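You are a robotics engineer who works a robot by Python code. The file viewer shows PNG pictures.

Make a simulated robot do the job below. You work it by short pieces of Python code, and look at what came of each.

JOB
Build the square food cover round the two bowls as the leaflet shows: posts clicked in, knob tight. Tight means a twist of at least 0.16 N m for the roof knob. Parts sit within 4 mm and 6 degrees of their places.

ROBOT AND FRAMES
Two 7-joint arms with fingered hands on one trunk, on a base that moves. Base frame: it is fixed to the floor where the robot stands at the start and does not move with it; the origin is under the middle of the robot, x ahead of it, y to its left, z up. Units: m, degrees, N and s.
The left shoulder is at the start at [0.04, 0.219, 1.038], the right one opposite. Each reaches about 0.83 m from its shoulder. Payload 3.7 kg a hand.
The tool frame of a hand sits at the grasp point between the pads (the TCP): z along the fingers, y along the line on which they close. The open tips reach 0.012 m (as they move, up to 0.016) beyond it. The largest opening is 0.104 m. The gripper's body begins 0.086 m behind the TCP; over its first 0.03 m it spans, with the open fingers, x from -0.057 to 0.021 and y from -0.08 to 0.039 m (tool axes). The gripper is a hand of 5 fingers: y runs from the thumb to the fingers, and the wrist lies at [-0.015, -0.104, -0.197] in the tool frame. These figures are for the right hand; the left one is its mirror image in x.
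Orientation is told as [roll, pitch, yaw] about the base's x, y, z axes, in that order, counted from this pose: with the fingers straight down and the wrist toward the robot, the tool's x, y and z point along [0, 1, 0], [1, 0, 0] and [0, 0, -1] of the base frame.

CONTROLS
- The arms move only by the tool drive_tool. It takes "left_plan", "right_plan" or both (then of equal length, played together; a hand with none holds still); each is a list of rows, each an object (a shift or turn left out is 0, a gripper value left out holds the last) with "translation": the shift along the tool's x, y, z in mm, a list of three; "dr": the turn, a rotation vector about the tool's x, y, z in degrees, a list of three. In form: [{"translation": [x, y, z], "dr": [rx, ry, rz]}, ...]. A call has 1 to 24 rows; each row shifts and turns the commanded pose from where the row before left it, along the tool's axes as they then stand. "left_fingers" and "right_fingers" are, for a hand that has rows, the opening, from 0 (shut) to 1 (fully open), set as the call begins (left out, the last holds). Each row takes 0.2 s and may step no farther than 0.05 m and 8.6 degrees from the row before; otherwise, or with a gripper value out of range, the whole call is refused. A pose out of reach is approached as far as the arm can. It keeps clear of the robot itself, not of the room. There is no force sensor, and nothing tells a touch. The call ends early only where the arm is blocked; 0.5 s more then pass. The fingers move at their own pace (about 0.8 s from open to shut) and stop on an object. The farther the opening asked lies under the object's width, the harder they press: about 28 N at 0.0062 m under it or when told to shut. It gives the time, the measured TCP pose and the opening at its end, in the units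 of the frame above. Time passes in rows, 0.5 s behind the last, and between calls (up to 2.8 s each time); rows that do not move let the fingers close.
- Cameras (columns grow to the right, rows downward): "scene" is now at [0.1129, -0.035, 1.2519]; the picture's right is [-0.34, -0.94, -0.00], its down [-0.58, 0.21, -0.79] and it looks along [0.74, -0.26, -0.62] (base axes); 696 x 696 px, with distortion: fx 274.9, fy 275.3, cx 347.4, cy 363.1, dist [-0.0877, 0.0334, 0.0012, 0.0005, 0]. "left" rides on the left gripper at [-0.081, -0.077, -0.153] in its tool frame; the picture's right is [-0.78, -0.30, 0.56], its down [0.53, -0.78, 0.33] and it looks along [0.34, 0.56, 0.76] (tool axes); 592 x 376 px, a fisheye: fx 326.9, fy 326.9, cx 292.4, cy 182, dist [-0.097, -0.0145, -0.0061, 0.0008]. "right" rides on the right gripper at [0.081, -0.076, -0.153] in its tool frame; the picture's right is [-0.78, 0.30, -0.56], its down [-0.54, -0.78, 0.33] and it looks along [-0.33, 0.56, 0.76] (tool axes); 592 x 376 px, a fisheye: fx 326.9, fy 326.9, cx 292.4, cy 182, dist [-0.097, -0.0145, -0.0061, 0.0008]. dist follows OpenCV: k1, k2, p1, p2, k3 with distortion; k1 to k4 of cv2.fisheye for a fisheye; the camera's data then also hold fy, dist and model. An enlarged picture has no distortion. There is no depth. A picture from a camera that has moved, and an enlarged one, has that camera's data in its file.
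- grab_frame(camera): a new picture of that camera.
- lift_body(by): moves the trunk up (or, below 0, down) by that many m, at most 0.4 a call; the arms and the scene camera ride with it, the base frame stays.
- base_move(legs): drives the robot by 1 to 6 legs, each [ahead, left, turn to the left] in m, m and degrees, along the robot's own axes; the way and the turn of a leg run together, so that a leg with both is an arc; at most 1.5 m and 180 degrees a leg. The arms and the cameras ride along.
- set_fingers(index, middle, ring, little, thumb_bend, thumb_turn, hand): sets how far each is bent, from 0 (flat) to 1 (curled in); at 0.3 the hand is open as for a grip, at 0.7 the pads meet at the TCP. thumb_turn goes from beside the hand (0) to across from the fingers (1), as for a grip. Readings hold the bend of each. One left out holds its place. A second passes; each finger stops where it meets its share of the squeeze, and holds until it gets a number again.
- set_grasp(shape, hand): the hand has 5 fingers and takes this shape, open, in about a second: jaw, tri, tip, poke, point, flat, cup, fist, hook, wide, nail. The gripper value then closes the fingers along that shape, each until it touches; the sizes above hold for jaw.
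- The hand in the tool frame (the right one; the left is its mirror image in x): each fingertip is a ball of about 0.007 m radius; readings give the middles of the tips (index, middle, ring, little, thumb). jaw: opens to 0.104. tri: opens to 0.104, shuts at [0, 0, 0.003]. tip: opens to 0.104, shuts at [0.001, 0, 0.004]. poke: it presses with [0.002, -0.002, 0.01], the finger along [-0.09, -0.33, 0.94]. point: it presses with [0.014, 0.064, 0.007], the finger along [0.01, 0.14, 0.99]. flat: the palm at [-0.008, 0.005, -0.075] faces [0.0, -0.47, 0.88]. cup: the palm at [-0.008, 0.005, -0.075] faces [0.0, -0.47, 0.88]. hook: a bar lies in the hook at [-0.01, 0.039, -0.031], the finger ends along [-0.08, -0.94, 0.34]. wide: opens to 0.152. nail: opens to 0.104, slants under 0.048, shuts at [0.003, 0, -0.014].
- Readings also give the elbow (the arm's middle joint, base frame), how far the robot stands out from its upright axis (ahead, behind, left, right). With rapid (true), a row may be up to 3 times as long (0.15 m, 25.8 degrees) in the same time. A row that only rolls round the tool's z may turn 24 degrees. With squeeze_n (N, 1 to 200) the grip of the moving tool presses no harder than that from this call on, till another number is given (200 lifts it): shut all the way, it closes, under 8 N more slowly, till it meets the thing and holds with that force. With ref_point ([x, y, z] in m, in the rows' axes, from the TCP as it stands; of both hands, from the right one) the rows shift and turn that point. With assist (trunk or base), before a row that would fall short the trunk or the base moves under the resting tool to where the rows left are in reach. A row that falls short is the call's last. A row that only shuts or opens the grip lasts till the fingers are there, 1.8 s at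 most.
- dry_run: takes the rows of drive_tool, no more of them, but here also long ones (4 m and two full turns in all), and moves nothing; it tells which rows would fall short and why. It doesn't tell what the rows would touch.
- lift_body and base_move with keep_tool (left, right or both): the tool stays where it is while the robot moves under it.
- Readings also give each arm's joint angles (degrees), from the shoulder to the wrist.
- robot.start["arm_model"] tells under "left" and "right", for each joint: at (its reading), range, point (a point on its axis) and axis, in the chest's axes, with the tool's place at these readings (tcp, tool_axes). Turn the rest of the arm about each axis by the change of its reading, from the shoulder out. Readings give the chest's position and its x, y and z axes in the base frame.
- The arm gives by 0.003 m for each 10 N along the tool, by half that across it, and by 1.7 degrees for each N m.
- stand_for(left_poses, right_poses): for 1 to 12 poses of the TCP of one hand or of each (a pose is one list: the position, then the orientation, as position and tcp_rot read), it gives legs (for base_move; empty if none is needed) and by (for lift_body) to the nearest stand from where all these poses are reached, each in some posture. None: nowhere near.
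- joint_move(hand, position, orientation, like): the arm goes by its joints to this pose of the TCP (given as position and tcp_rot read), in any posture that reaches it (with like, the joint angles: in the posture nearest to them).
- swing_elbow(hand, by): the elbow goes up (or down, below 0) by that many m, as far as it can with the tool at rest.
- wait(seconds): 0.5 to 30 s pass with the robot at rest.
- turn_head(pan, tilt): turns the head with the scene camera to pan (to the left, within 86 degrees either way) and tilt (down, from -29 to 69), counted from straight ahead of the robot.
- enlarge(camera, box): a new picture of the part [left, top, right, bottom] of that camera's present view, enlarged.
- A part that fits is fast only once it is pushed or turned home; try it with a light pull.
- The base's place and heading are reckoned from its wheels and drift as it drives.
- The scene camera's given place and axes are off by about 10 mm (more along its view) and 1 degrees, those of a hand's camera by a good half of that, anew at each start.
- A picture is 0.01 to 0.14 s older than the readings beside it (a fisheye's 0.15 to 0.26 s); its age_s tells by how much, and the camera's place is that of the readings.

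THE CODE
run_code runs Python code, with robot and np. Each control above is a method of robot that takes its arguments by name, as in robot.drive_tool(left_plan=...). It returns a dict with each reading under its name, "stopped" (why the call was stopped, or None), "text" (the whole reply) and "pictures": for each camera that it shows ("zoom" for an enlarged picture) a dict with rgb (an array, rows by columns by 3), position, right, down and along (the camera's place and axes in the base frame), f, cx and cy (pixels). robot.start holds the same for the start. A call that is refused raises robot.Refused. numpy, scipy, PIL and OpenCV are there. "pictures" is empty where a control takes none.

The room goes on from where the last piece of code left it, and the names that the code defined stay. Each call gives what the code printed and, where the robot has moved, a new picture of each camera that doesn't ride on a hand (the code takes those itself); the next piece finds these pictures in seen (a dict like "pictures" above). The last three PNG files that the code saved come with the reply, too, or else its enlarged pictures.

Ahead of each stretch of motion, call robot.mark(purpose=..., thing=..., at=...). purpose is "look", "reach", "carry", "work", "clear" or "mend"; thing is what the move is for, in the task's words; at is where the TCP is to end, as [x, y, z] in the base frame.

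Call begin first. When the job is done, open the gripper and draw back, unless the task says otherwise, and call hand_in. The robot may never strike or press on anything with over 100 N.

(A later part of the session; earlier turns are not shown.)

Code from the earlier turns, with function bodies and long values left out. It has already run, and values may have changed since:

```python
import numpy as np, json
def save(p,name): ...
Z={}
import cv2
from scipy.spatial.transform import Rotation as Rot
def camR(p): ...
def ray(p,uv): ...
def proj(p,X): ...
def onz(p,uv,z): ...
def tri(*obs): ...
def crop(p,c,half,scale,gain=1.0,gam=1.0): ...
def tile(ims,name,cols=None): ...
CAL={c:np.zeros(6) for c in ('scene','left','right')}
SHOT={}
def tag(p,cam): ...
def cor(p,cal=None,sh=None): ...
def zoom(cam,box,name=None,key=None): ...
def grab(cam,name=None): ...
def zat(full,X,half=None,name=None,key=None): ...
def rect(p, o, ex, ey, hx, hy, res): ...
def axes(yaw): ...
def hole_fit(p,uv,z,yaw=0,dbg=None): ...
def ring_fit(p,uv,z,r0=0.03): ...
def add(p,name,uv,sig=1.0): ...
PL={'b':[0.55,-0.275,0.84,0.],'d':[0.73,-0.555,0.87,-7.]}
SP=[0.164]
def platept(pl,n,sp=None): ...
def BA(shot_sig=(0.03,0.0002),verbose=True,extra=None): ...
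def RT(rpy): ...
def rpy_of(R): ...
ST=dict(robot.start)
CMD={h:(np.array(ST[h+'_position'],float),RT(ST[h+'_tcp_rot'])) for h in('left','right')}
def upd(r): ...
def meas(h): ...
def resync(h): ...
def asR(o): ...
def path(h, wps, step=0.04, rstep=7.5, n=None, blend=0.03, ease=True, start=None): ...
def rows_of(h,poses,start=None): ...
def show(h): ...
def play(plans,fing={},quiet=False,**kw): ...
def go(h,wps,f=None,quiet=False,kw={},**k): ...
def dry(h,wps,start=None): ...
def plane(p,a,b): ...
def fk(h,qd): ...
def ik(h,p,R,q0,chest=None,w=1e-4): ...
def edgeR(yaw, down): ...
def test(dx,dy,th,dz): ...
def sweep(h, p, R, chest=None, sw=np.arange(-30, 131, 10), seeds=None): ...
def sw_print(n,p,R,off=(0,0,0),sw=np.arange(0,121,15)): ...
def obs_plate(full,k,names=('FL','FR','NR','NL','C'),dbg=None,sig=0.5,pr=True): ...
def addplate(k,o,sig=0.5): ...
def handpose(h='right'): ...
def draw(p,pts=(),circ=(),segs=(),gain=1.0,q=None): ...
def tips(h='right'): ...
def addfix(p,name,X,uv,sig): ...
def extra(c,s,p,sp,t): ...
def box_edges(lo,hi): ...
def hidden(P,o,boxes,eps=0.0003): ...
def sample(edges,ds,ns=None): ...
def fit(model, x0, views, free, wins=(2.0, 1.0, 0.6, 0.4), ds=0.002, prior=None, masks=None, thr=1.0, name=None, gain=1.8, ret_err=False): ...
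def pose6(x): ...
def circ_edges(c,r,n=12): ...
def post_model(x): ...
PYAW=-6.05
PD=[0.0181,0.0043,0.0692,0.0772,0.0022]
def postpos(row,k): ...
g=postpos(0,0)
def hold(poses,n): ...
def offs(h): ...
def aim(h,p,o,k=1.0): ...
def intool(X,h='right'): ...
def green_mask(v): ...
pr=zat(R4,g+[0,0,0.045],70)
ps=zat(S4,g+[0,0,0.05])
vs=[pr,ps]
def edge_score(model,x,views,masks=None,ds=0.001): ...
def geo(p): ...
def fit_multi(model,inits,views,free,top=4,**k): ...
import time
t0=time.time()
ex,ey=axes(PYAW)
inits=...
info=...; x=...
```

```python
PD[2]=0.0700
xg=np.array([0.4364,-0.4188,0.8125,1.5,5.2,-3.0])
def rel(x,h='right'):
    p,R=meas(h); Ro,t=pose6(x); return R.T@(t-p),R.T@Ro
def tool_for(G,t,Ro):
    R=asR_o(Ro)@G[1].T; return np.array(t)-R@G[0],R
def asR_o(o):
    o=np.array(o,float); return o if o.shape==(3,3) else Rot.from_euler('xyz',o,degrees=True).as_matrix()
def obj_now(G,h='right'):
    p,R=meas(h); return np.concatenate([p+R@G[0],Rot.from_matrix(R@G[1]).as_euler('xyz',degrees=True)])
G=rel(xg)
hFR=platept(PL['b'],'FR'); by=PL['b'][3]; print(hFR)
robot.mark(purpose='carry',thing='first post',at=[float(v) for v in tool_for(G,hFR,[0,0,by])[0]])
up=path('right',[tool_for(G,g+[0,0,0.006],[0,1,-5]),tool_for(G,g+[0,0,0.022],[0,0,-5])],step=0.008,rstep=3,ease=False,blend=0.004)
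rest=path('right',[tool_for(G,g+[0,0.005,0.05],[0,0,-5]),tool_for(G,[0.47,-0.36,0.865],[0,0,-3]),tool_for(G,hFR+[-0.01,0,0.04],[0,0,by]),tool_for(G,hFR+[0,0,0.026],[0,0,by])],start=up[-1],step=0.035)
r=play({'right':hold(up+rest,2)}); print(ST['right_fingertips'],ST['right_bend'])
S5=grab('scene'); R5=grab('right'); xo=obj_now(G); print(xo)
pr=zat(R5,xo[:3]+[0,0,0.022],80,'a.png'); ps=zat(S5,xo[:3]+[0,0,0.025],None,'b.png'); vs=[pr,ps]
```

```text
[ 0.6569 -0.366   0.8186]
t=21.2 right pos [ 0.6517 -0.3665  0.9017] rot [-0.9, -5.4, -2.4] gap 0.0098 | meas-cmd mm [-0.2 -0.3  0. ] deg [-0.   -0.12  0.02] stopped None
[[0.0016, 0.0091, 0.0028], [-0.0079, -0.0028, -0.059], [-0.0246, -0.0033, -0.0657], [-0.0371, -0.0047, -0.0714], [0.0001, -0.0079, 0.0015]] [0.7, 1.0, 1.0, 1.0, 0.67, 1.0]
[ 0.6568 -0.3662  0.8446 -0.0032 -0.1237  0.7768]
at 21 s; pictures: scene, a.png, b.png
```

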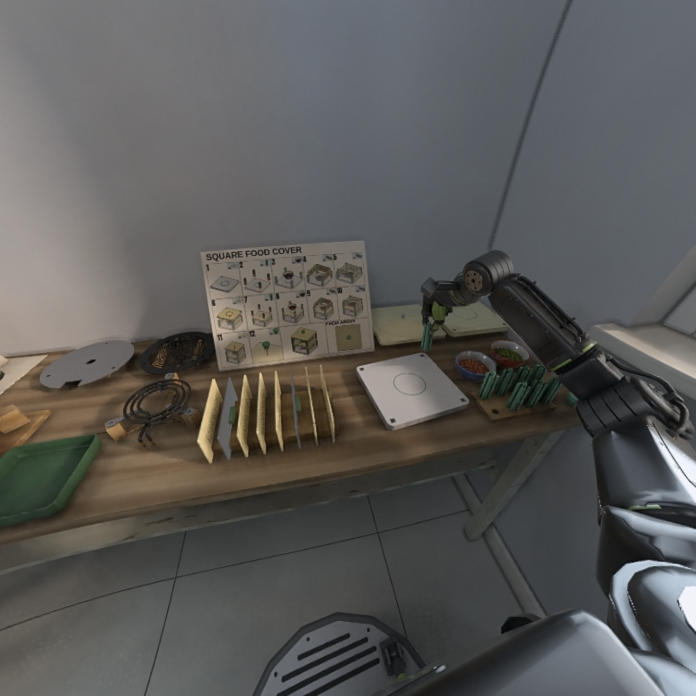

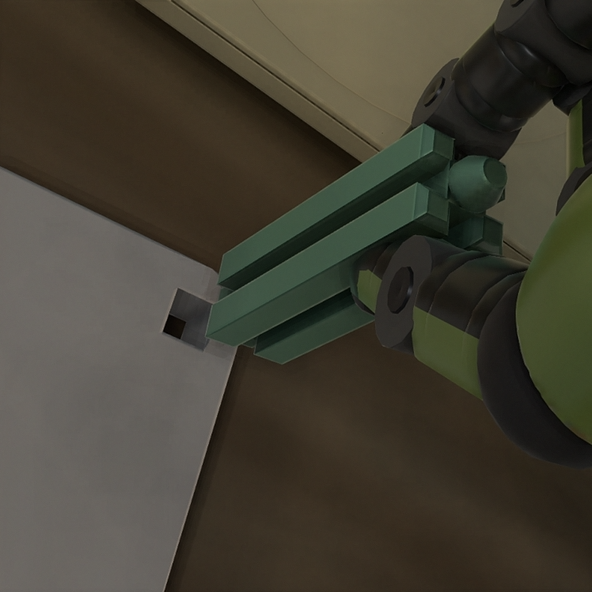

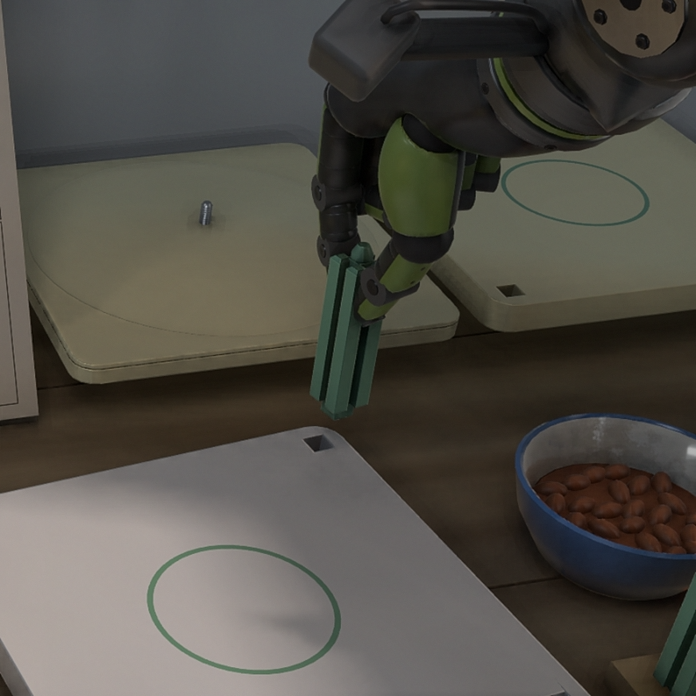

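```python
inits=[list(xo[:3]+[dx,dy,dz])+[0,a,by]+PD for a in (-3,0,3,6) for dx in (-.006,-.004,-.002,0,.002) for dy in (-.002,0,.002) for dz in (-.002,0,.002)]
x1,info=fit_multi(post_model,inits,[pr],range(6),wins=(1.5,1,0.6,0.4),gain=1.4); print(x1[:6],info)
x2,info=fit(post_model,x1,[ps],[0,1],wins=(1.5,1,0.6,0.4)); print(x2[:6],info)
x,info=fit(post_model,x1,vs,list(range(6))+[8,9],wins=(1,0.6,0.4),name='a.png'); print(x,info)
o3=obs_plate(R5,'b'); o1=obs_plate(S5,'b')
tile([crop(ps,(340,420),45,8,2.5)],'b.png')
```

```text
[ 0.6532 -0.3669  0.8434 -1.0438  2.0488  5.1693] {'med': 0.029, 'n': [241], 'sd': array([0.0001, 0.0001, 0.0004, 0.1381, 0.1633, 0.1708]), 'score': 0.7}
[ 0.6552 -0.3701  0.8434 -1.0438  2.0488  5.1693] {'med': 0.115, 'n': [259], 'sd': array([0.0002, 0.0001])}
[ 0.6528 -0.3665  0.8442 -0.367   2.7345  5.189   0.0181  0.0043  0.0684  0.0763  0.0022] {'med': 0.051, 'n': [240, 105], 'sd': array([0.0002, 0.0001, 0.0003, 0.2104, 0.2103, 0.1646, 0.0004, 0.0004])}
right bFL [-1.2   1.85] [10.55, 10.56]
right bFR [-0.96  2.42] [9.41, 10.58]
right bC [-0.94  1.75] [37.17, 120.0]
scene bFL [-0.    0.16] [10.78, 10.43]
scene bFR [-0.27 -0.04] [11.05, 10.46]
scene bNR [-0.01  0.08] [10.91, 10.55]
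scene bNL [-0.17  0.03] [11.0, 10.64]
scene bC [0.15 0.2 ] [37.21, 120.0]
at 21 s; pictures: a.png, b.png
```

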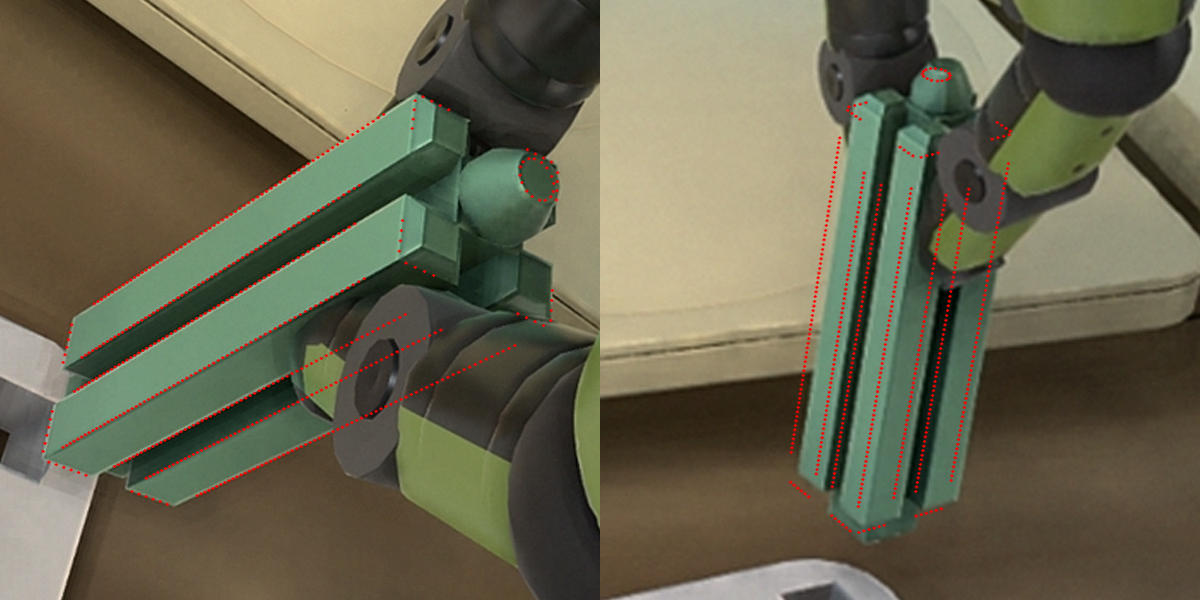

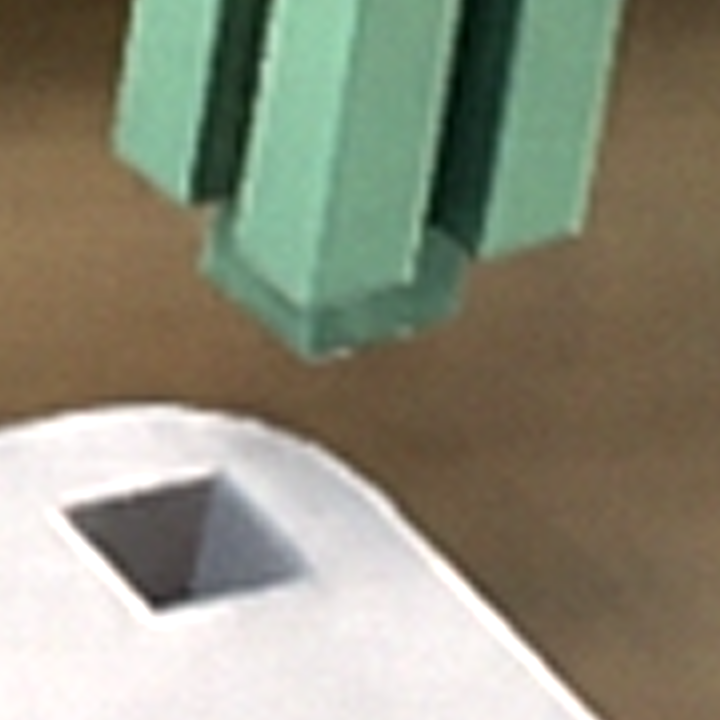

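```python
def plate_model(x):
    # origin: centre of the top; 6 spacing, 7 side, 8 thickness, 9 hole, 10 ring radius, 11 ring width
    s,a,t,hw=x[6]/2,x[7]/2,x[8],x[9]/2; c=a-0.012; E=[]; A=lambda *v:np.array(v,float)
    for sg in(1,-1):
        for z in(0,-t): E+= [(A(sg*a,-c,z),A(sg*a,c,z)),(A(-c,sg*a,z),A(c,sg*a,z))]
    for sx in(1,-1):
        for sy in(1,-1):
            for sg in(1,-1):
                for rep in range(2): E+=[(A(sx*s+sg*hw,sy*s-hw,0),A(sx*s+sg*hw,sy*s+hw,0)),(A(sx*s-hw,sy*s+sg*hw,0),A(sx*s+hw,sy*s+sg*hw,0))]
    if x[10]>0: E+=circ_edges((0,0,0),x[10]+x[11]/2,48)+circ_edges((0,0,0),x[10]-x[11]/2,48)
    return (*pose6(x),E,[((-a,-a,-t),(a,a,0))])
def zfit(full,P,margin=6,name=None,maxhalf=187):
    uv=np.atleast_2d(proj(cor(full),P)); H,W=full['rgb'].shape[:2]; lo=np.clip(uv.min(0)-margin,0,[W,H]);hi=np.clip(uv.max(0)+margin,0,[W,H]); c=(lo+hi)/2
    half=int(min(max((hi-lo).max()/2,58 if full['cam']=='scene' else 49),maxhalf)); u=int(min(max(c[0],half),W-half)); v=int(min(max(c[1],half),H-half))
    return zoom(full['cam'],[u-half,v-half,u+half,v+half],name)
def corners(pl,a=0.1): 
    ex,ey=axes(pl[3]); return np.array([np.array(pl[:3])+a*(i*ex+j*ey) for i in(1,-1) for j in(1,-1)])
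pb=zfit(S5,corners(PL['b']))
xb=PL['b'][:3]+[0,0,PL['b'][3],SP[0],0.199,0.016,0.0106,0.0372,0.002]
x,info=fit(plate_model,xb,[pb,Z['r_base']],[7,8,9,10,11],wins=(2,1,0.6,0.4),name='a.png',gain=1.2); print(x,info); BD=list(x[6:])
```

```text
[ 0.5688 -0.2802  0.8186  0.      0.      0.7601  0.174   0.2     0.0159  0.0105  0.0372  0.0024] {'med': 0.11, 'n': [874, 787], 'sd': array([0.    , 0.0001, 0.0001, 0.    , 0.0001])}
at 21 s; pictures: a.png
```

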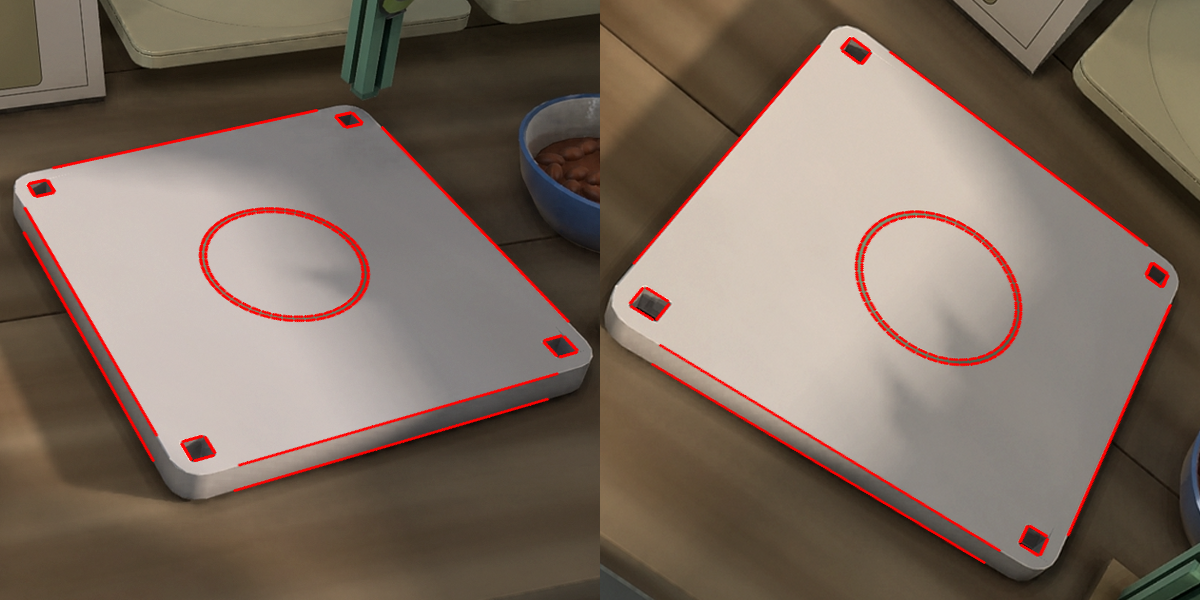

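```python
def xplate(k='b'): return np.array(list(PL[k][:3])+[0,0,PL[k][3]]+BD)
def register(views,model,xr,wins=(3,1.5,0.8,0.4),name=None,masks=None,pr=True,rs=0.3):
    xr=np.array(xr,float); v=views[0]; SHOT.pop(v['shot'],None)
    x,info=fit(model,xr,views,range(6),wins=wins,name=name,masks=masks,gain=1.3,prior=lambda z:np.concatenate([(z[:3]-xr[:3])/0.003*0.3,(z[3:6]-xr[3:6])/rs*0.3]))
    Ra,ta=pose6(x); Rb,tb=pose6(xr); dR=Rb@Ra.T; q=cor(v)
    Rn=dR@camR(q); pn=dR@(q['position']-ta)+tb; R=camR(v)
    SHOT[v['shot']]=np.concatenate([Rot.from_matrix(R.T@Rn).as_rotvec(),R.T@(pn-v['position'])])-CAL[v['cam']]
    if pr: print('reg',v['cam'],'seen-ref mm',((ta-tb)*1e3).round(1),'deg',(x[3:6]-xr[3:6]).round(2),info['med'],info['n'])
    return dR,ta,tb
def plate_views(full,k='b',extra_views=()):
    # a few enlarged pictures that cover the plate
    q=cor(full); out=list(extra_views)
    if full['cam']=='scene': return out+[zfit(full,corners(PL[k]))]
    H,W=full['rgb'].shape[:2]
    for n in ('C','FL','FR','NR','NL'):
        X=platept(PL[k],n); u,v=proj(q,X)
        if 10<u<W-10 and 10<v<H-10 and (X-q['position'])@q['along']>0.03: out.append(zat(full,X,90 if n=='C' else 60))
    return out
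register(plate_views(S5),plate_model,xplate()); regR=register(plate_views(R5,'b',[pr]),plate_model,xplate(),name='b.png')
x1,info=fit(post_model,x1+np.r_[0.001,-0.002,np.zeros(9)],[pr],range(6),wins=(1.5,1,0.6,0.4)); print(x1[:6],info)
x,info=fit(post_model,x1,vs,list(range(6))+[8,9],wins=(1.5,1,0.6,0.4),name='a.png'); print(x,info,(x[:3]-hFR)*1e3)
```

```text
reg scene seen-ref mm [-0.2  0.3  0.3] deg [ 0.02 -0.02 -0.  ] 0.095 [874]
reg right seen-ref mm [-1.   1.7 -0.3] deg [ 0.03 -0.14  0.12] 0.037 [85, 478, 171, 90]
[ 0.654  -0.3687  0.8435 -1.0593  2.1905  5.0521] {'med': 0.03, 'n': [241], 'sd': array([0.0001, 0.0001, 0.0004, 0.1364, 0.1618, 0.1713])}
[ 0.6572 -0.3721  0.8416 -2.2326  1.2694  3.773   0.0181  0.0043  0.0691  0.0787  0.0022] {'med': 0.151, 'n': [226, 253], 'sd': array([0.0002, 0.0002, 0.0003, 0.3139, 0.3297, 0.2329, 0.0005, 0.0004])} [ 0.2847 -6.147  23.0188]
at 21 s; pictures: b.png, a.png
```

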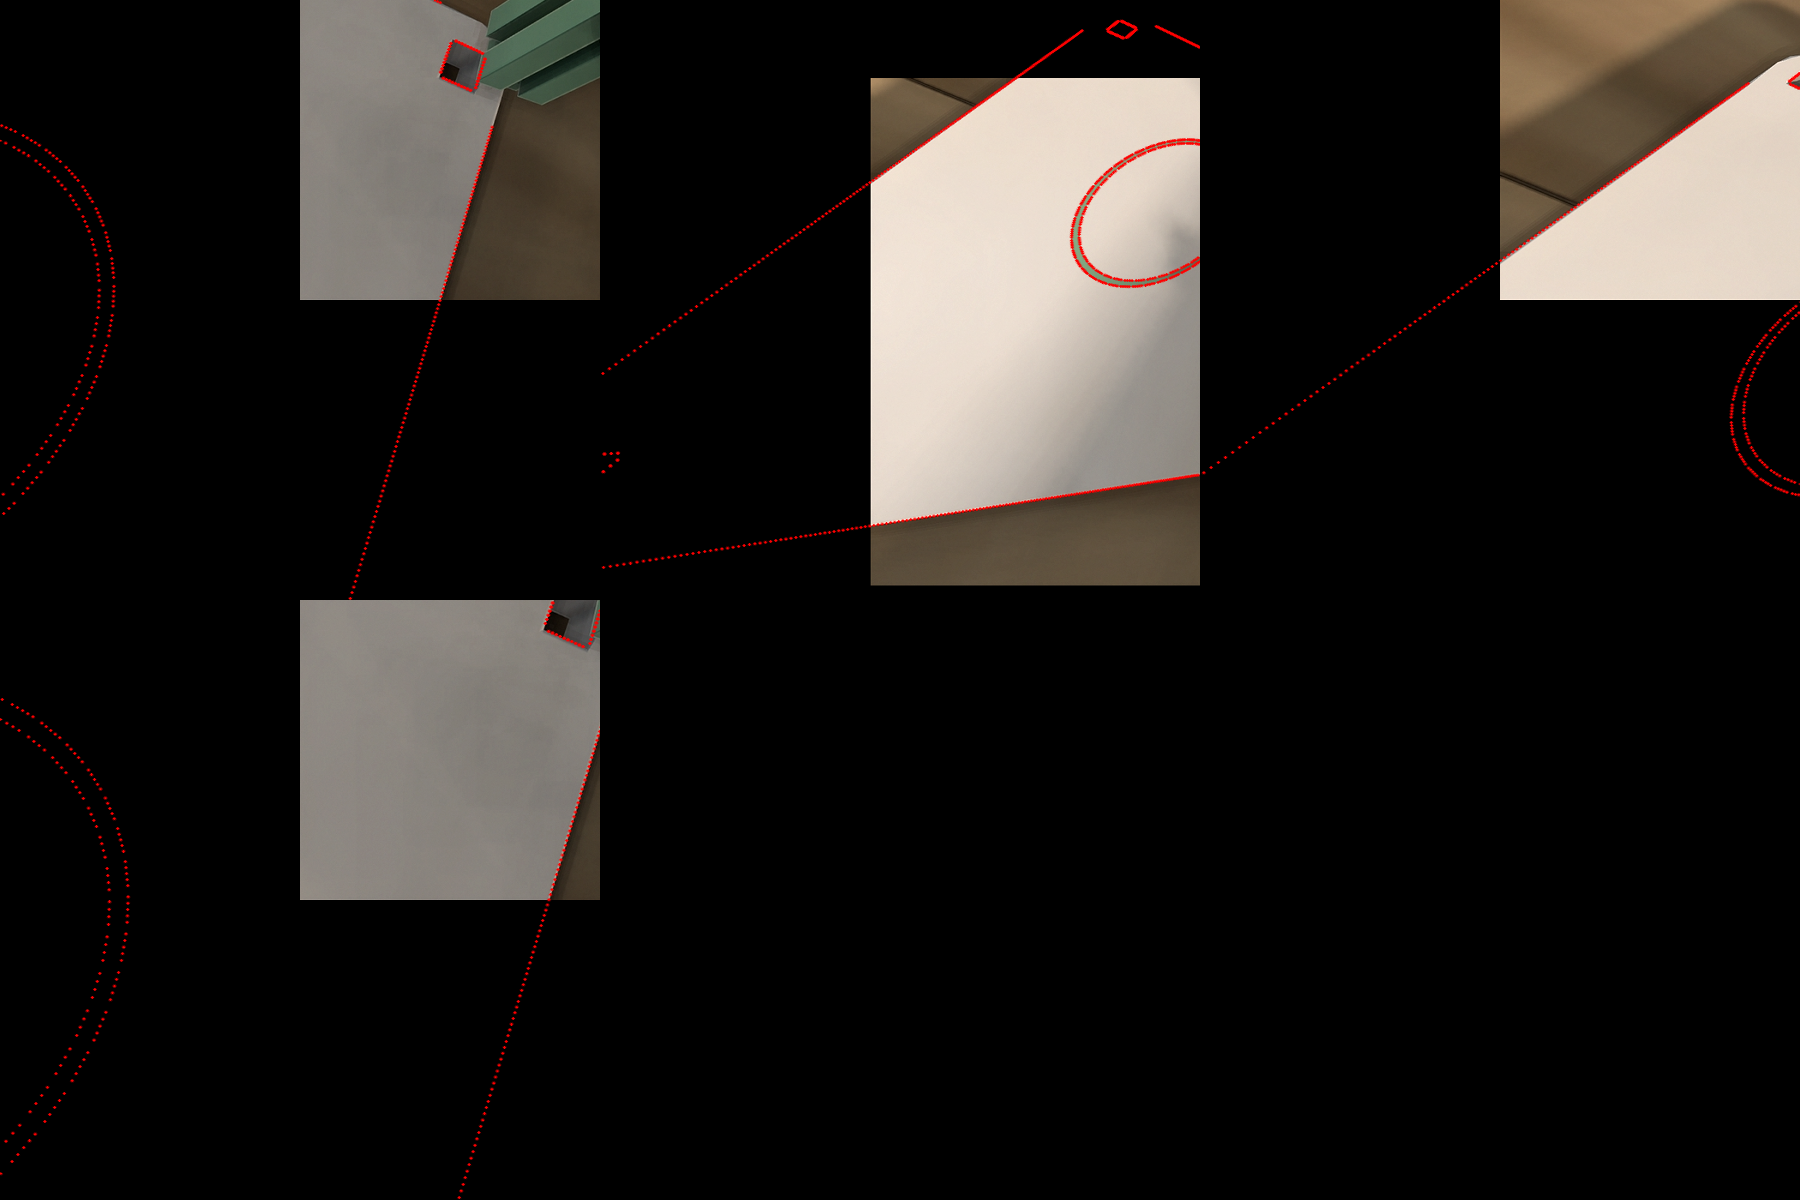

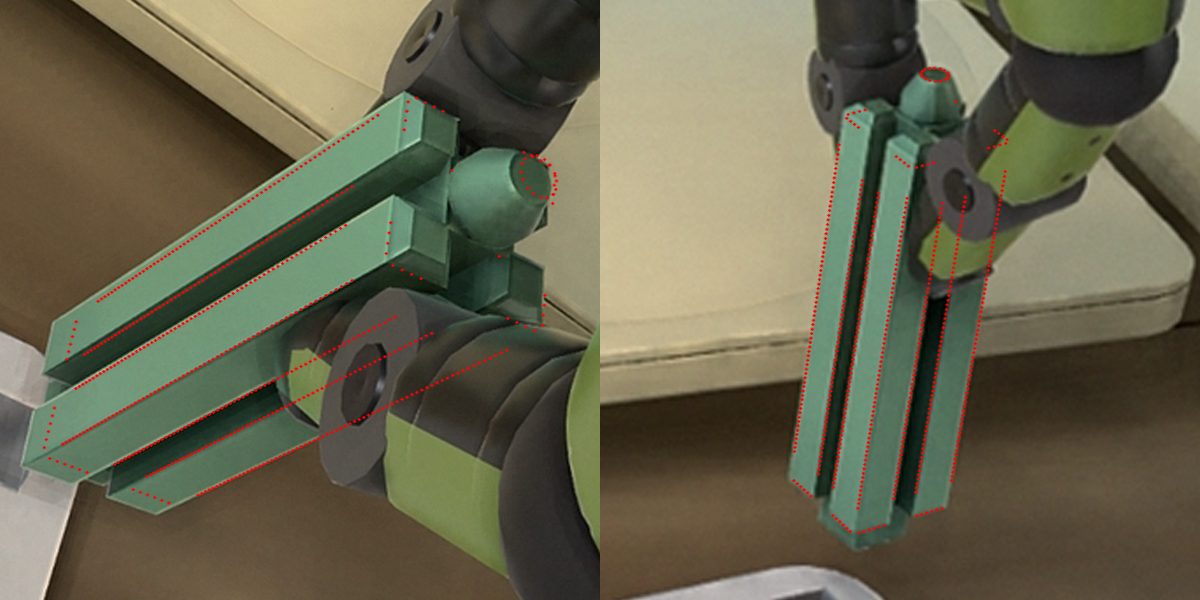

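```python
inits=[x1+np.r_[dx,dy,0,0,0,0,np.zeros(5)] for dx in np.arange(-.003,.0031,.001) for dy in np.arange(-.003,.0031,.001)]
x2,info=fit_multi(post_model,inits,[ps],range(6),wins=(1,0.6,0.4),name='a.png'); print(x2[:6],info)
for pt in ([0,0,0],[-.009,.009,0],[0,0,0.0772]):
    W=[pose6(y)[1]+pose6(y)[0]@pt for y in (x1,x2)]
    print(pt,tri((cor(pr),proj(cor(pr),W[0])),(cor(ps),proj(cor(ps),W[1]))),W)
print(cor(pr)['position'],cor(ps)['position'])
```

```text
[ 0.6532 -0.3689  0.8448 -1.0581  2.2788  4.6033] {'med': 0.09, 'n': [262], 'sd': array([0.0016, 0.0013, 0.0014, 0.3591, 0.4641, 0.3338]), 'score': 0.697}
[0, 0, 0] (array([ 0.6533, -0.3685,  0.8449]), [0.4, 0.4]) [array([ 0.654 , -0.3687,  0.8435]), array([ 0.6532, -0.3689,  0.8448])]
[-0.009, 0.009, 0] (array([ 0.6436, -0.3603,  0.845 ]), [0.3, 0.3]) [array([ 0.6443, -0.3606,  0.8437]), array([ 0.6435, -0.3606,  0.845 ])]
[0, 0, 0.0772] (array([ 0.6552, -0.3661,  0.9226]), [0.4, 0.4]) [array([ 0.6569, -0.367 ,  0.9207]), array([ 0.6561, -0.3672,  0.922 ])]
[ 0.5681 -0.2844  1.035 ] [0.1625 0.0069 1.255 ]
at 21 s; pictures: a.png
```

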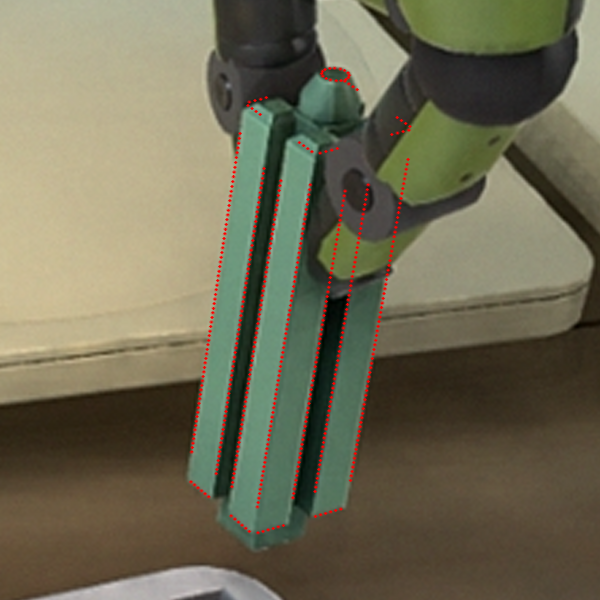

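```python
PD=[0.0180,0.0043,0.0695,0.0768,0.0022]
def delta_to(h,xnow,t,o,frm='cmd'):
    # tool command that moves the held thing from its seen pose to (t,o)
    Ra,ta=pose6(xnow); dR=asR_o(o)@Ra.T; c,S=CMD[h]; p,R=meas(h)
    pn=dR@(p-ta)+np.array(t); return pn+(c-p),dR@S
def see_post(x0,k='b',wide=False,name='a.png',regmodel=None):
    S=grab('scene'); Rr=grab('right'); x0=np.array(list(x0[:6])+PD)
    pr=zat(Rr,x0[:3]+[0,0,0.025],78); ps=zat(S,x0[:3]+[0,0,0.025])
    register(plate_views(S,k),plate_model,xplate(k)); register(plate_views(Rr,k,[pr]),plate_model,xplate(k))
    rg=(-.004,-.002,0,.002,.004) if wide else (-.001,0,.001)
    inits=[x0+np.r_[dx,dy,0,b,a,0,np.zeros(5)] for a in ((-3,0,3) if wide else (0,)) for b in ((-2,0,2) if wide else (0,)) for dx in rg for dy in rg]
    x1,i1=fit_multi(post_model,inits,[pr],range(6),wins=(1.5,1,0.6,0.4),top=3)
    d=x1[:3]-cor(pr)['position']; d/=np.linalg.norm(d); e=np.cross(d,cor(ps)['along']); e/=np.linalg.norm(e)
    inits=[x1+np.r_[d*s+e*u,np.zeros(8)] for s in np.arange(-.004,.0041,.001) for u in (-.0007,0,.0007)]
    x2,i2=fit_multi(post_model,inits,[ps],range(3),wins=(0.6,0.4),top=2,prior=lambda z:(z[:3]-x1[:3])/0.003*0.3)
    X,e2=tri((cor(pr),proj(cor(pr),x1[:3])),(cor(ps),proj(cor(ps),x2[:3]))); s=(X-x1[:3])@d
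    print('right',x1[:6],i1['score'],'| scene says along ray mm',round(s*1e3,1),'miss',e2,i2['score'])
    x=x1.copy(); x[:3]+=d*np.clip(s,-0.003,0.003)*0.5
    if name:
        ims=[]
        for v,y in((pr,x1),(ps,x2)):
            R_,t,E,B=post_model(y); P,D,ns=sample(E,0.0015); q=cor(v); vis=~hidden(P,R_.T@(q['position']-t),B); im=np.ascontiguousarray(np.clip(v['rgb']*1.7,0,255).astype(np.uint8)); uv=proj(q,P[vis]@R_.T+t)
            if v['cam']=='scene': c=(uv.max(0)+uv.min(0))/2+[0,15]; im=crop({'rgb':im},c,148,2); uv=(uv-c+148)*2
            for u in uv: cv2.circle(im,(int(u[0]*16),int(u[1]*16)),12,(255,0,0),-1,cv2.LINE_AA,4)
            ims.append(im)
        tile(ims,name)
    return x,(pr,ps,S,Rr)
xn=np.array([0.6534,-0.3685,0.8447,-1.0,2.1,4.9])
w=delta_to('right',xn,hFR+[0,0,0.0125],[0,0,by])
r=play({'right':hold(path('right',[w],step=0.006,rstep=2.5),2)})
x,vv=see_post(list(hFR+[0,0,0.0125])+[0,0,by]); print((x[:3]-hFR)*1e3,x[3:6])
```

```text
t=22.5 right pos [ 0.6537 -0.3642  0.8881] rot [0.3, -7.4, -6.8] gap 0.0098 | meas-cmd mm [0.2 0.4 0.1] deg [-0.08 -0.16 -0.1 ] stopped None
reg scene seen-ref mm [-0.2  0.3  0.3] deg [ 0.01 -0.03 -0.  ] 0.098 [874]
reg right seen-ref mm [-0.7  1.8 -1.1] deg [ 0.04 -0.03  0.08] 0.041 [70, 455, 150, 75, 302]
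right [ 0.6562 -0.3654  0.8321 -0.1462  0.2197  0.9261] 0.679 | scene says along ray mm 0.4 miss [0.2, 0.2] 0.698
[-0.6653  0.5061 13.3567] [-0.1462  0.2197  0.9261]
at 23 s; pictures: scene, a.png
```

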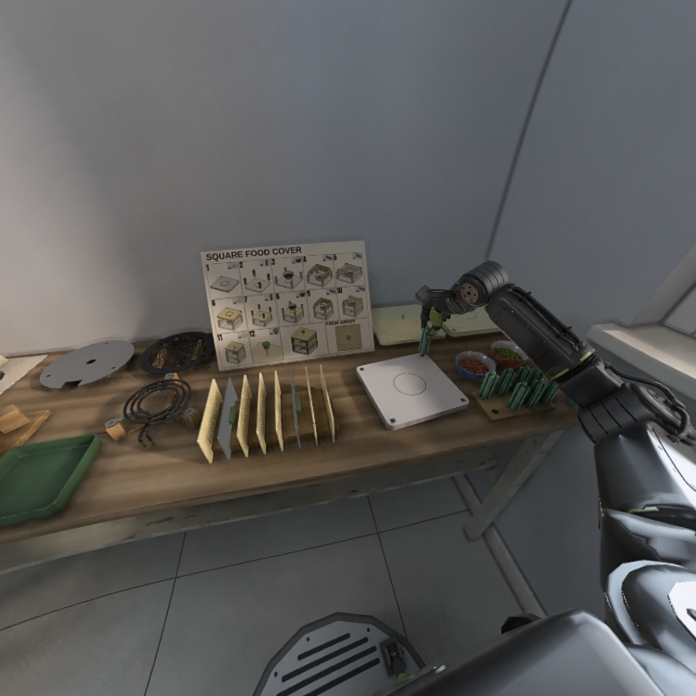

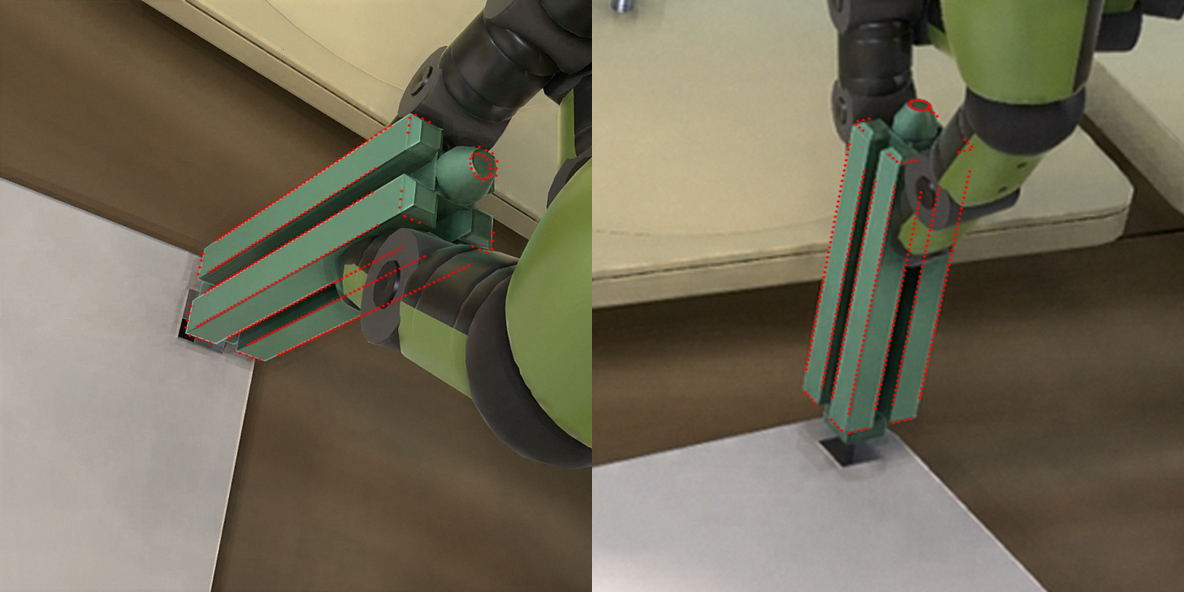

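```python
robot.mark(purpose='work',thing='first post',at=[0.654,-0.365,0.872])
w1=delta_to('right',x,hFR+[0,0,0.0105],[0,0,by]); w2=delta_to('right',x,hFR+[0,0,0.0],[0,0,by])
r=play({'right':hold([w1]+path('right',[w2],step=0.003,start=w1,ease=False),1)})
x,vv=see_post(list(hFR+[0,0,0.002])+[0,0,by]); print((x[:3]-hFR)*1e3,x[3:6])
```

```text
t=23.8 right pos [ 0.6534 -0.3646  0.8741] rot [0.3, -7.4, -6.6] gap 0.0089 | meas-cmd mm [-0.5  0.7 -0.5] deg [-0.23  0.06  0.27] stopped None
reg scene seen-ref mm [-0.1  0.3  0.1] deg [-0.01 -0.04 -0.01] 0.095 [854]
reg right seen-ref mm [ 0.8  3.  -1.7] deg [ 0.13 -0.07  0.02] 0.048 [59, 425, 143, 59, 275]
right [ 0.6564 -0.366   0.8209 -0.0888 -0.2937  0.6388] 0.654 | scene says along ray mm 2.5 miss [0.3, 0.3] 0.669
[ 0.0257 -0.49    1.2702] [-0.0888 -0.2937  0.6388]
at 24 s; pictures: scene, a.png
```

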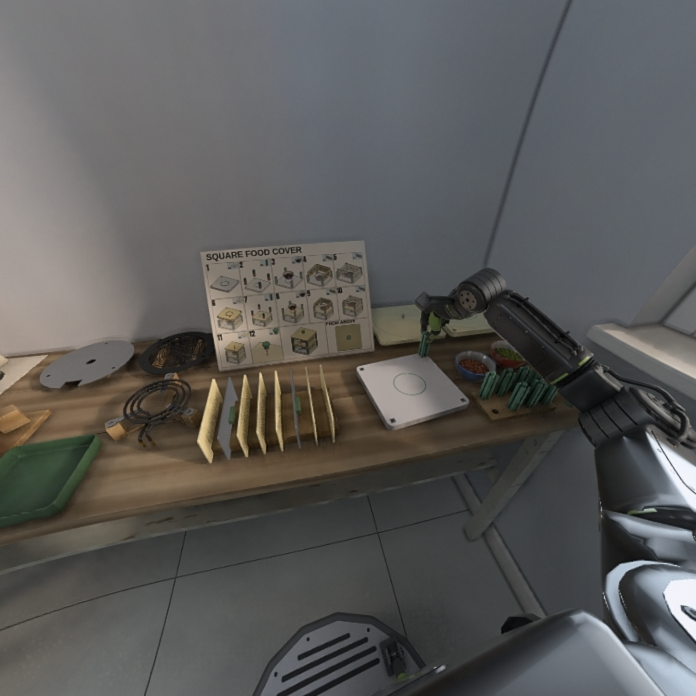

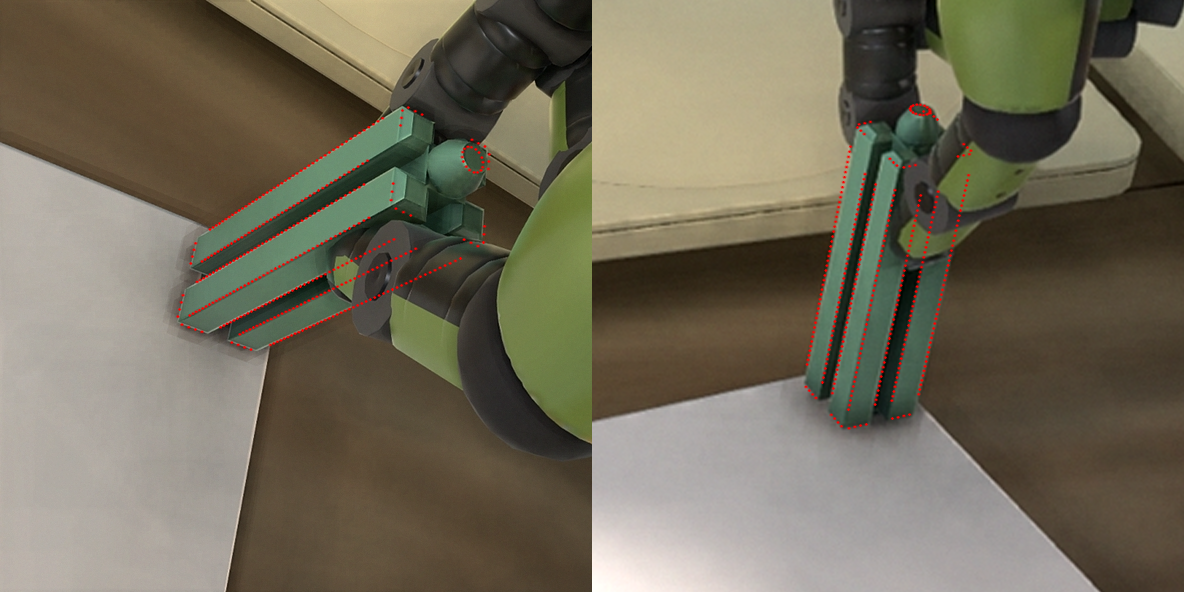

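```python
def seat(vv,hole,x=None,pr_=True):
    out=[]
    for v in vv[:2]:
        inits=[np.array(list(hole+[0,0,dz])+[0,0,by]+PD) for dz in np.arange(-0.001,0.0041,0.001)]
        y,info=fit_multi(post_model,inits,[v],range(6),wins=(0.6,0.4),top=2,prior=lambda z:(z[:2]-hole[:2])/0.0001*1.0)
        out.append(y); 
        if pr_: print(v['cam'],'off mm',((y[:3]-hole)*1e3).round(2),y[3:6].round(2),info['score'])
    return out
seat(vv,hFR)
tile([crop(vv[1],proj(cor(vv[1]),hFR),40,7,2),crop(vv[0],proj(cor(vv[0]),hFR),70,4,2)],'a.png')
```

```text
right off mm [-0.74  0.27  1.  ] [0.7  0.56 0.75] 0.643
scene off mm [-0.   -0.11  0.54] [ 0.34 -0.19 -2.02] 0.699
at 24 s; pictures: a.png
```

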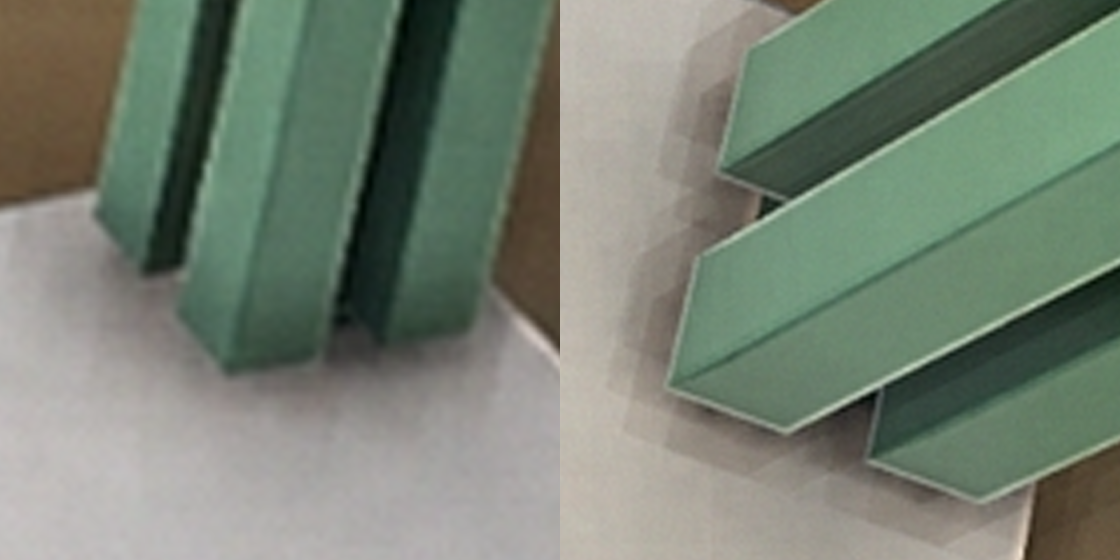

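```python
c0,S0_=CMD['right']; cpre=(c0.copy(),S0_.copy())
r=play({'right':hold([(c0+[0,0,-0.0025*i],S0_) for i in (1,2,3)],1)}); print(ST['right_fingertips'],ST['chest position'])
x,vv=see_post(list(hFR+[0,0,0.0])+[0,0,by]); print((x[:3]-hFR)*1e3,x[3:6]); seat(vv,hFR)
tile([crop(vv[1],proj(cor(vv[1]),hFR),40,7,2),crop(vv[0],proj(cor(vv[0]),hFR),70,4,2)],'b.png')
```

```text
t=24.9 right pos [ 0.6541 -0.3652  0.8739] rot [0.5, -7.9, -7.2] gap 0.007 | meas-cmd mm [0.2 0.1 6.8] deg [-0.1  -0.46 -0.3 ] stopped None
[[0.0006, 0.0091, 0.0024], [-0.0079, -0.0028, -0.059], [-0.0246, -0.0033, -0.0657], [-0.0371, -0.0047, -0.0714], [-0.0002, -0.0071, 0.0005]] [0.051, 0.0424, 1.037]
reg scene seen-ref mm [-0.1  0.2  0.2] deg [ 0.01 -0.03 -0.03] 0.097 [862]
reg right seen-ref mm [ 1.2  2.9 -0.4] deg [ 0.04 -0.01  0.03] 0.044 [56, 414, 142, 54, 260]
right [ 0.6569 -0.3661  0.8189 -0.4159 -0.6667 -1.7116] 0.667 | scene says along ray mm 0.3 miss [0.2, 0.2] 0.701
[ 0.049  -0.1895  0.2108] [-0.4159 -0.6667 -1.7116]
right off mm [-0.01 -0.11  0.33] [-0.07 -0.28 -1.6 ] 0.664
scene off mm [-0.    0.23  0.18] [-0.09 -0.12 -1.82] 0.703
at 25 s; pictures: scene, a.png, b.png
```

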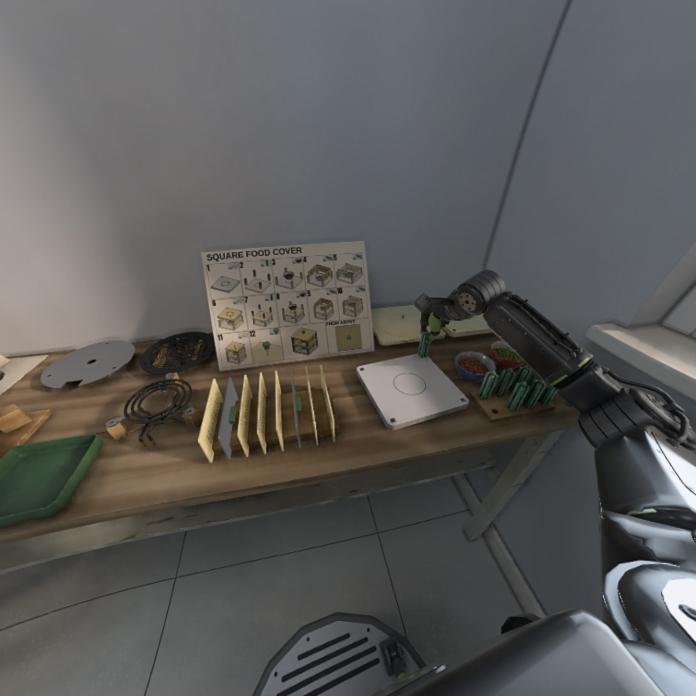

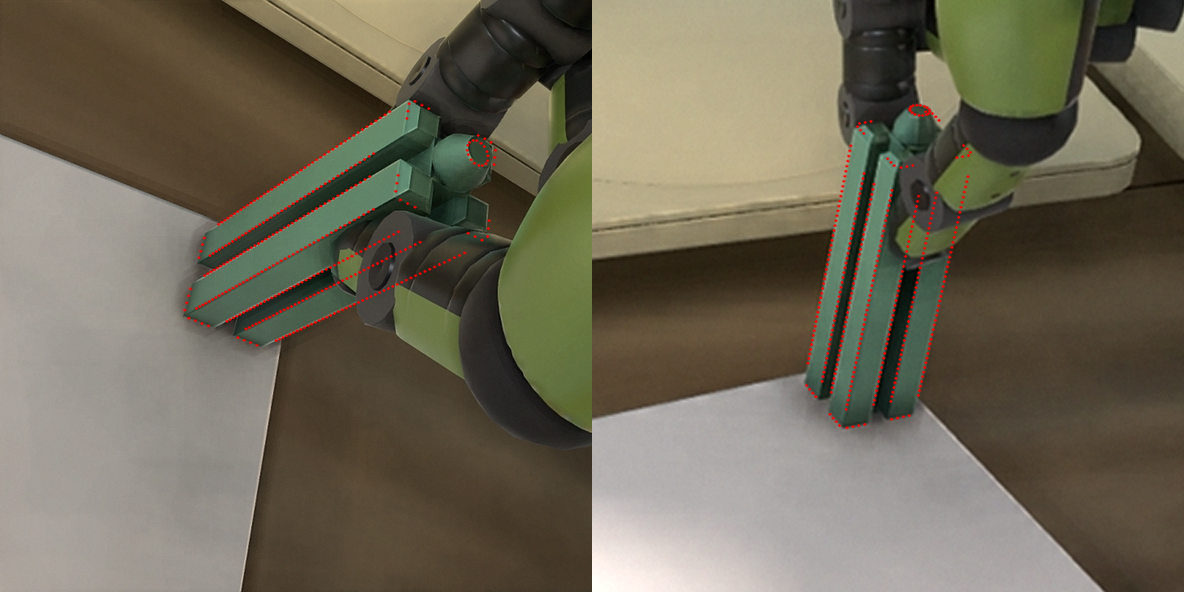

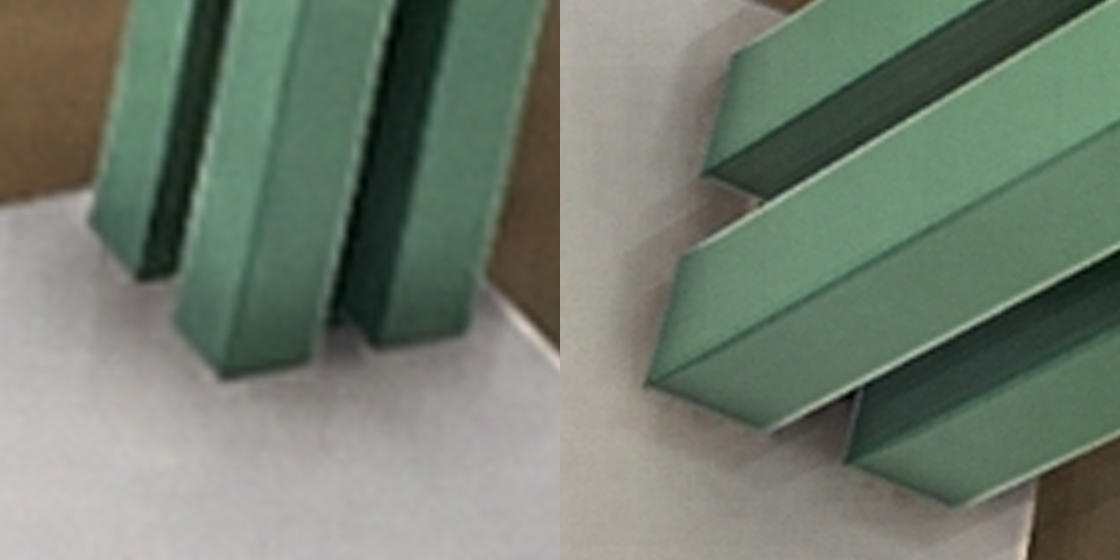

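```python
c0,S0_=CMD['right']; pm=meas('right')[0]
r=play({'right':hold([(np.array([c0[0],c0[1],pm[2]-0.001]),S0_),(np.array([c0[0],c0[1],pm[2]+0.003]),S0_)],2)}); print(ST['right_fingertips'])
S=grab('scene'); Rr=grab('right'); ps=zat(S,hFR+[0,0,0.025]); pr=zat(Rr,hFR+[0,0,0.025],78)
pv=plate_views(S); xb,info=fit(plate_model,xplate(),pv,range(6),wins=(3,1.5,0.8,0.4)); print(xb[:6]-xplate()[:6],info['med'])
hp=pose6(xb)[1]+pose6(xb)[0]@[0.087,-0.087,0]; print('socket now',(hp-hFR)*1e3)
seat([ps],hp)
tile([crop(ps,proj(cor(ps),hFR),40,7,2),crop(pr,proj(cor(pr),hFR),70,4,2)],'b.png')
```

```text
t=25.9 right pos [ 0.654  -0.3651  0.8758] rot [0.4, -7.3, -7.1] gap 0.0063 | meas-cmd mm [ 0.1  0.2 -1.1] deg [-0.12  0.14 -0.22] stopped None
[[0.0022, 0.0074, 0.0029], [-0.0079, -0.0028, -0.059], [-0.0246, -0.0033, -0.0657], [-0.0371, -0.0047, -0.0714], [-0.0002, -0.0071, 0.0005]]
[-0.0003  0.      0.0002 -0.0045 -0.0321 -0.1807] 0.093
socket now [-0.5804 -0.2423  0.2368]
scene off mm [-0.    0.27  0.18] [-0.14 -0.23 -2.  ] 0.703
at 26 s; pictures: scene, b.png
```

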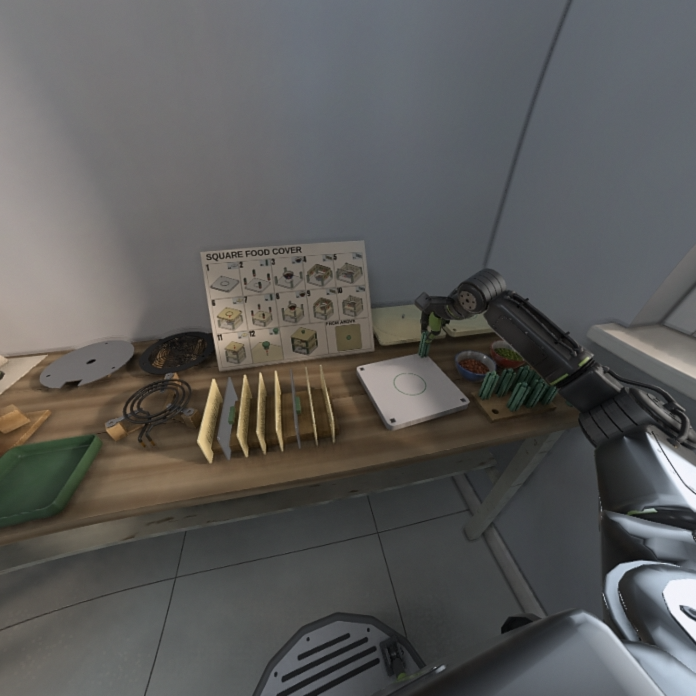

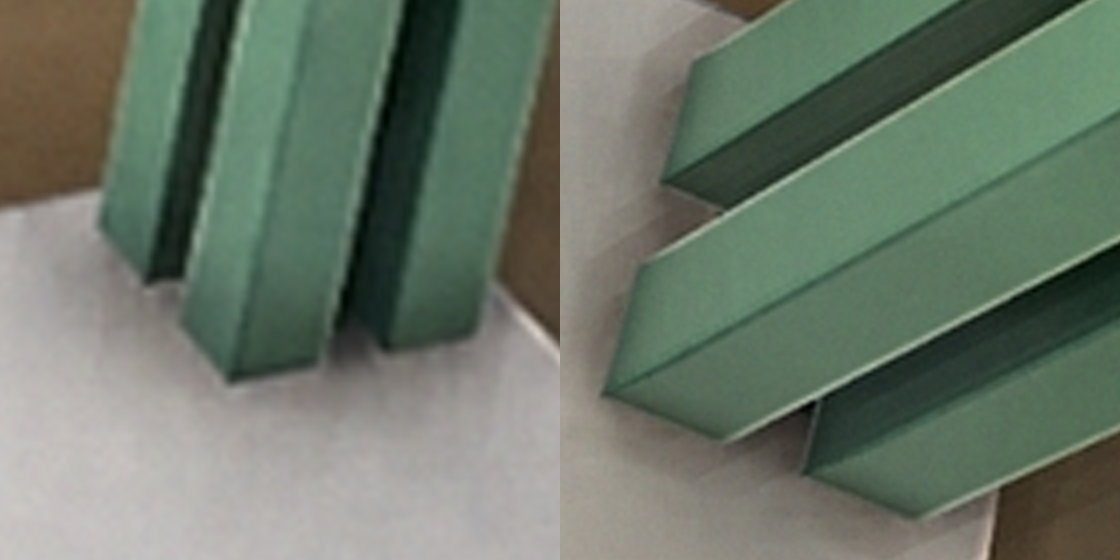

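```python
c0,S0_=CMD['right']
r=play({'right':hold([(c0+[0,0,0.0025],S0_)],1)}); print(ST['right_fingertips'])
S=grab('scene'); ps=zat(S,hFR+[0,0,0.025])
pv=plate_views(S); xb,info=fit(plate_model,xplate(),pv,range(6),wins=(3,1.5,0.8,0.4)); print(xb[:6]-xplate()[:6],info['med'])
hp=pose6(xb)[1]+pose6(xb)[0]@[0.087,-0.087,0]; print('socket now',(hp-hFR)*1e3)
seat([ps],hp)
tile([crop(ps,proj(cor(ps),hFR),60,7,2)],'b.png')
```

```text
t=26.6 right pos [ 0.6543 -0.3653  0.8791] rot [0.3, -7.4, -7.1] gap 0.0063 | meas-cmd mm [ 0.4 -0.  -0.3] deg [-0.23  0.06 -0.23] stopped None
[[0.0022, 0.0074, 0.0029], [-0.0079, -0.0028, -0.059], [-0.0246, -0.0033, -0.0657], [-0.0371, -0.0047, -0.0714], [-0.0002, -0.0071, 0.0005]]
[ 0.0004 -0.0007  0.0021 -1.1884 -0.2668 -0.2506] 0.093
socket now [ 0.0158 -1.056   4.2815]
scene off mm [-0.    0.23  0.23] [-1.34 -0.66 -2.37] 0.699
at 27 s; pictures: scene, b.png
```

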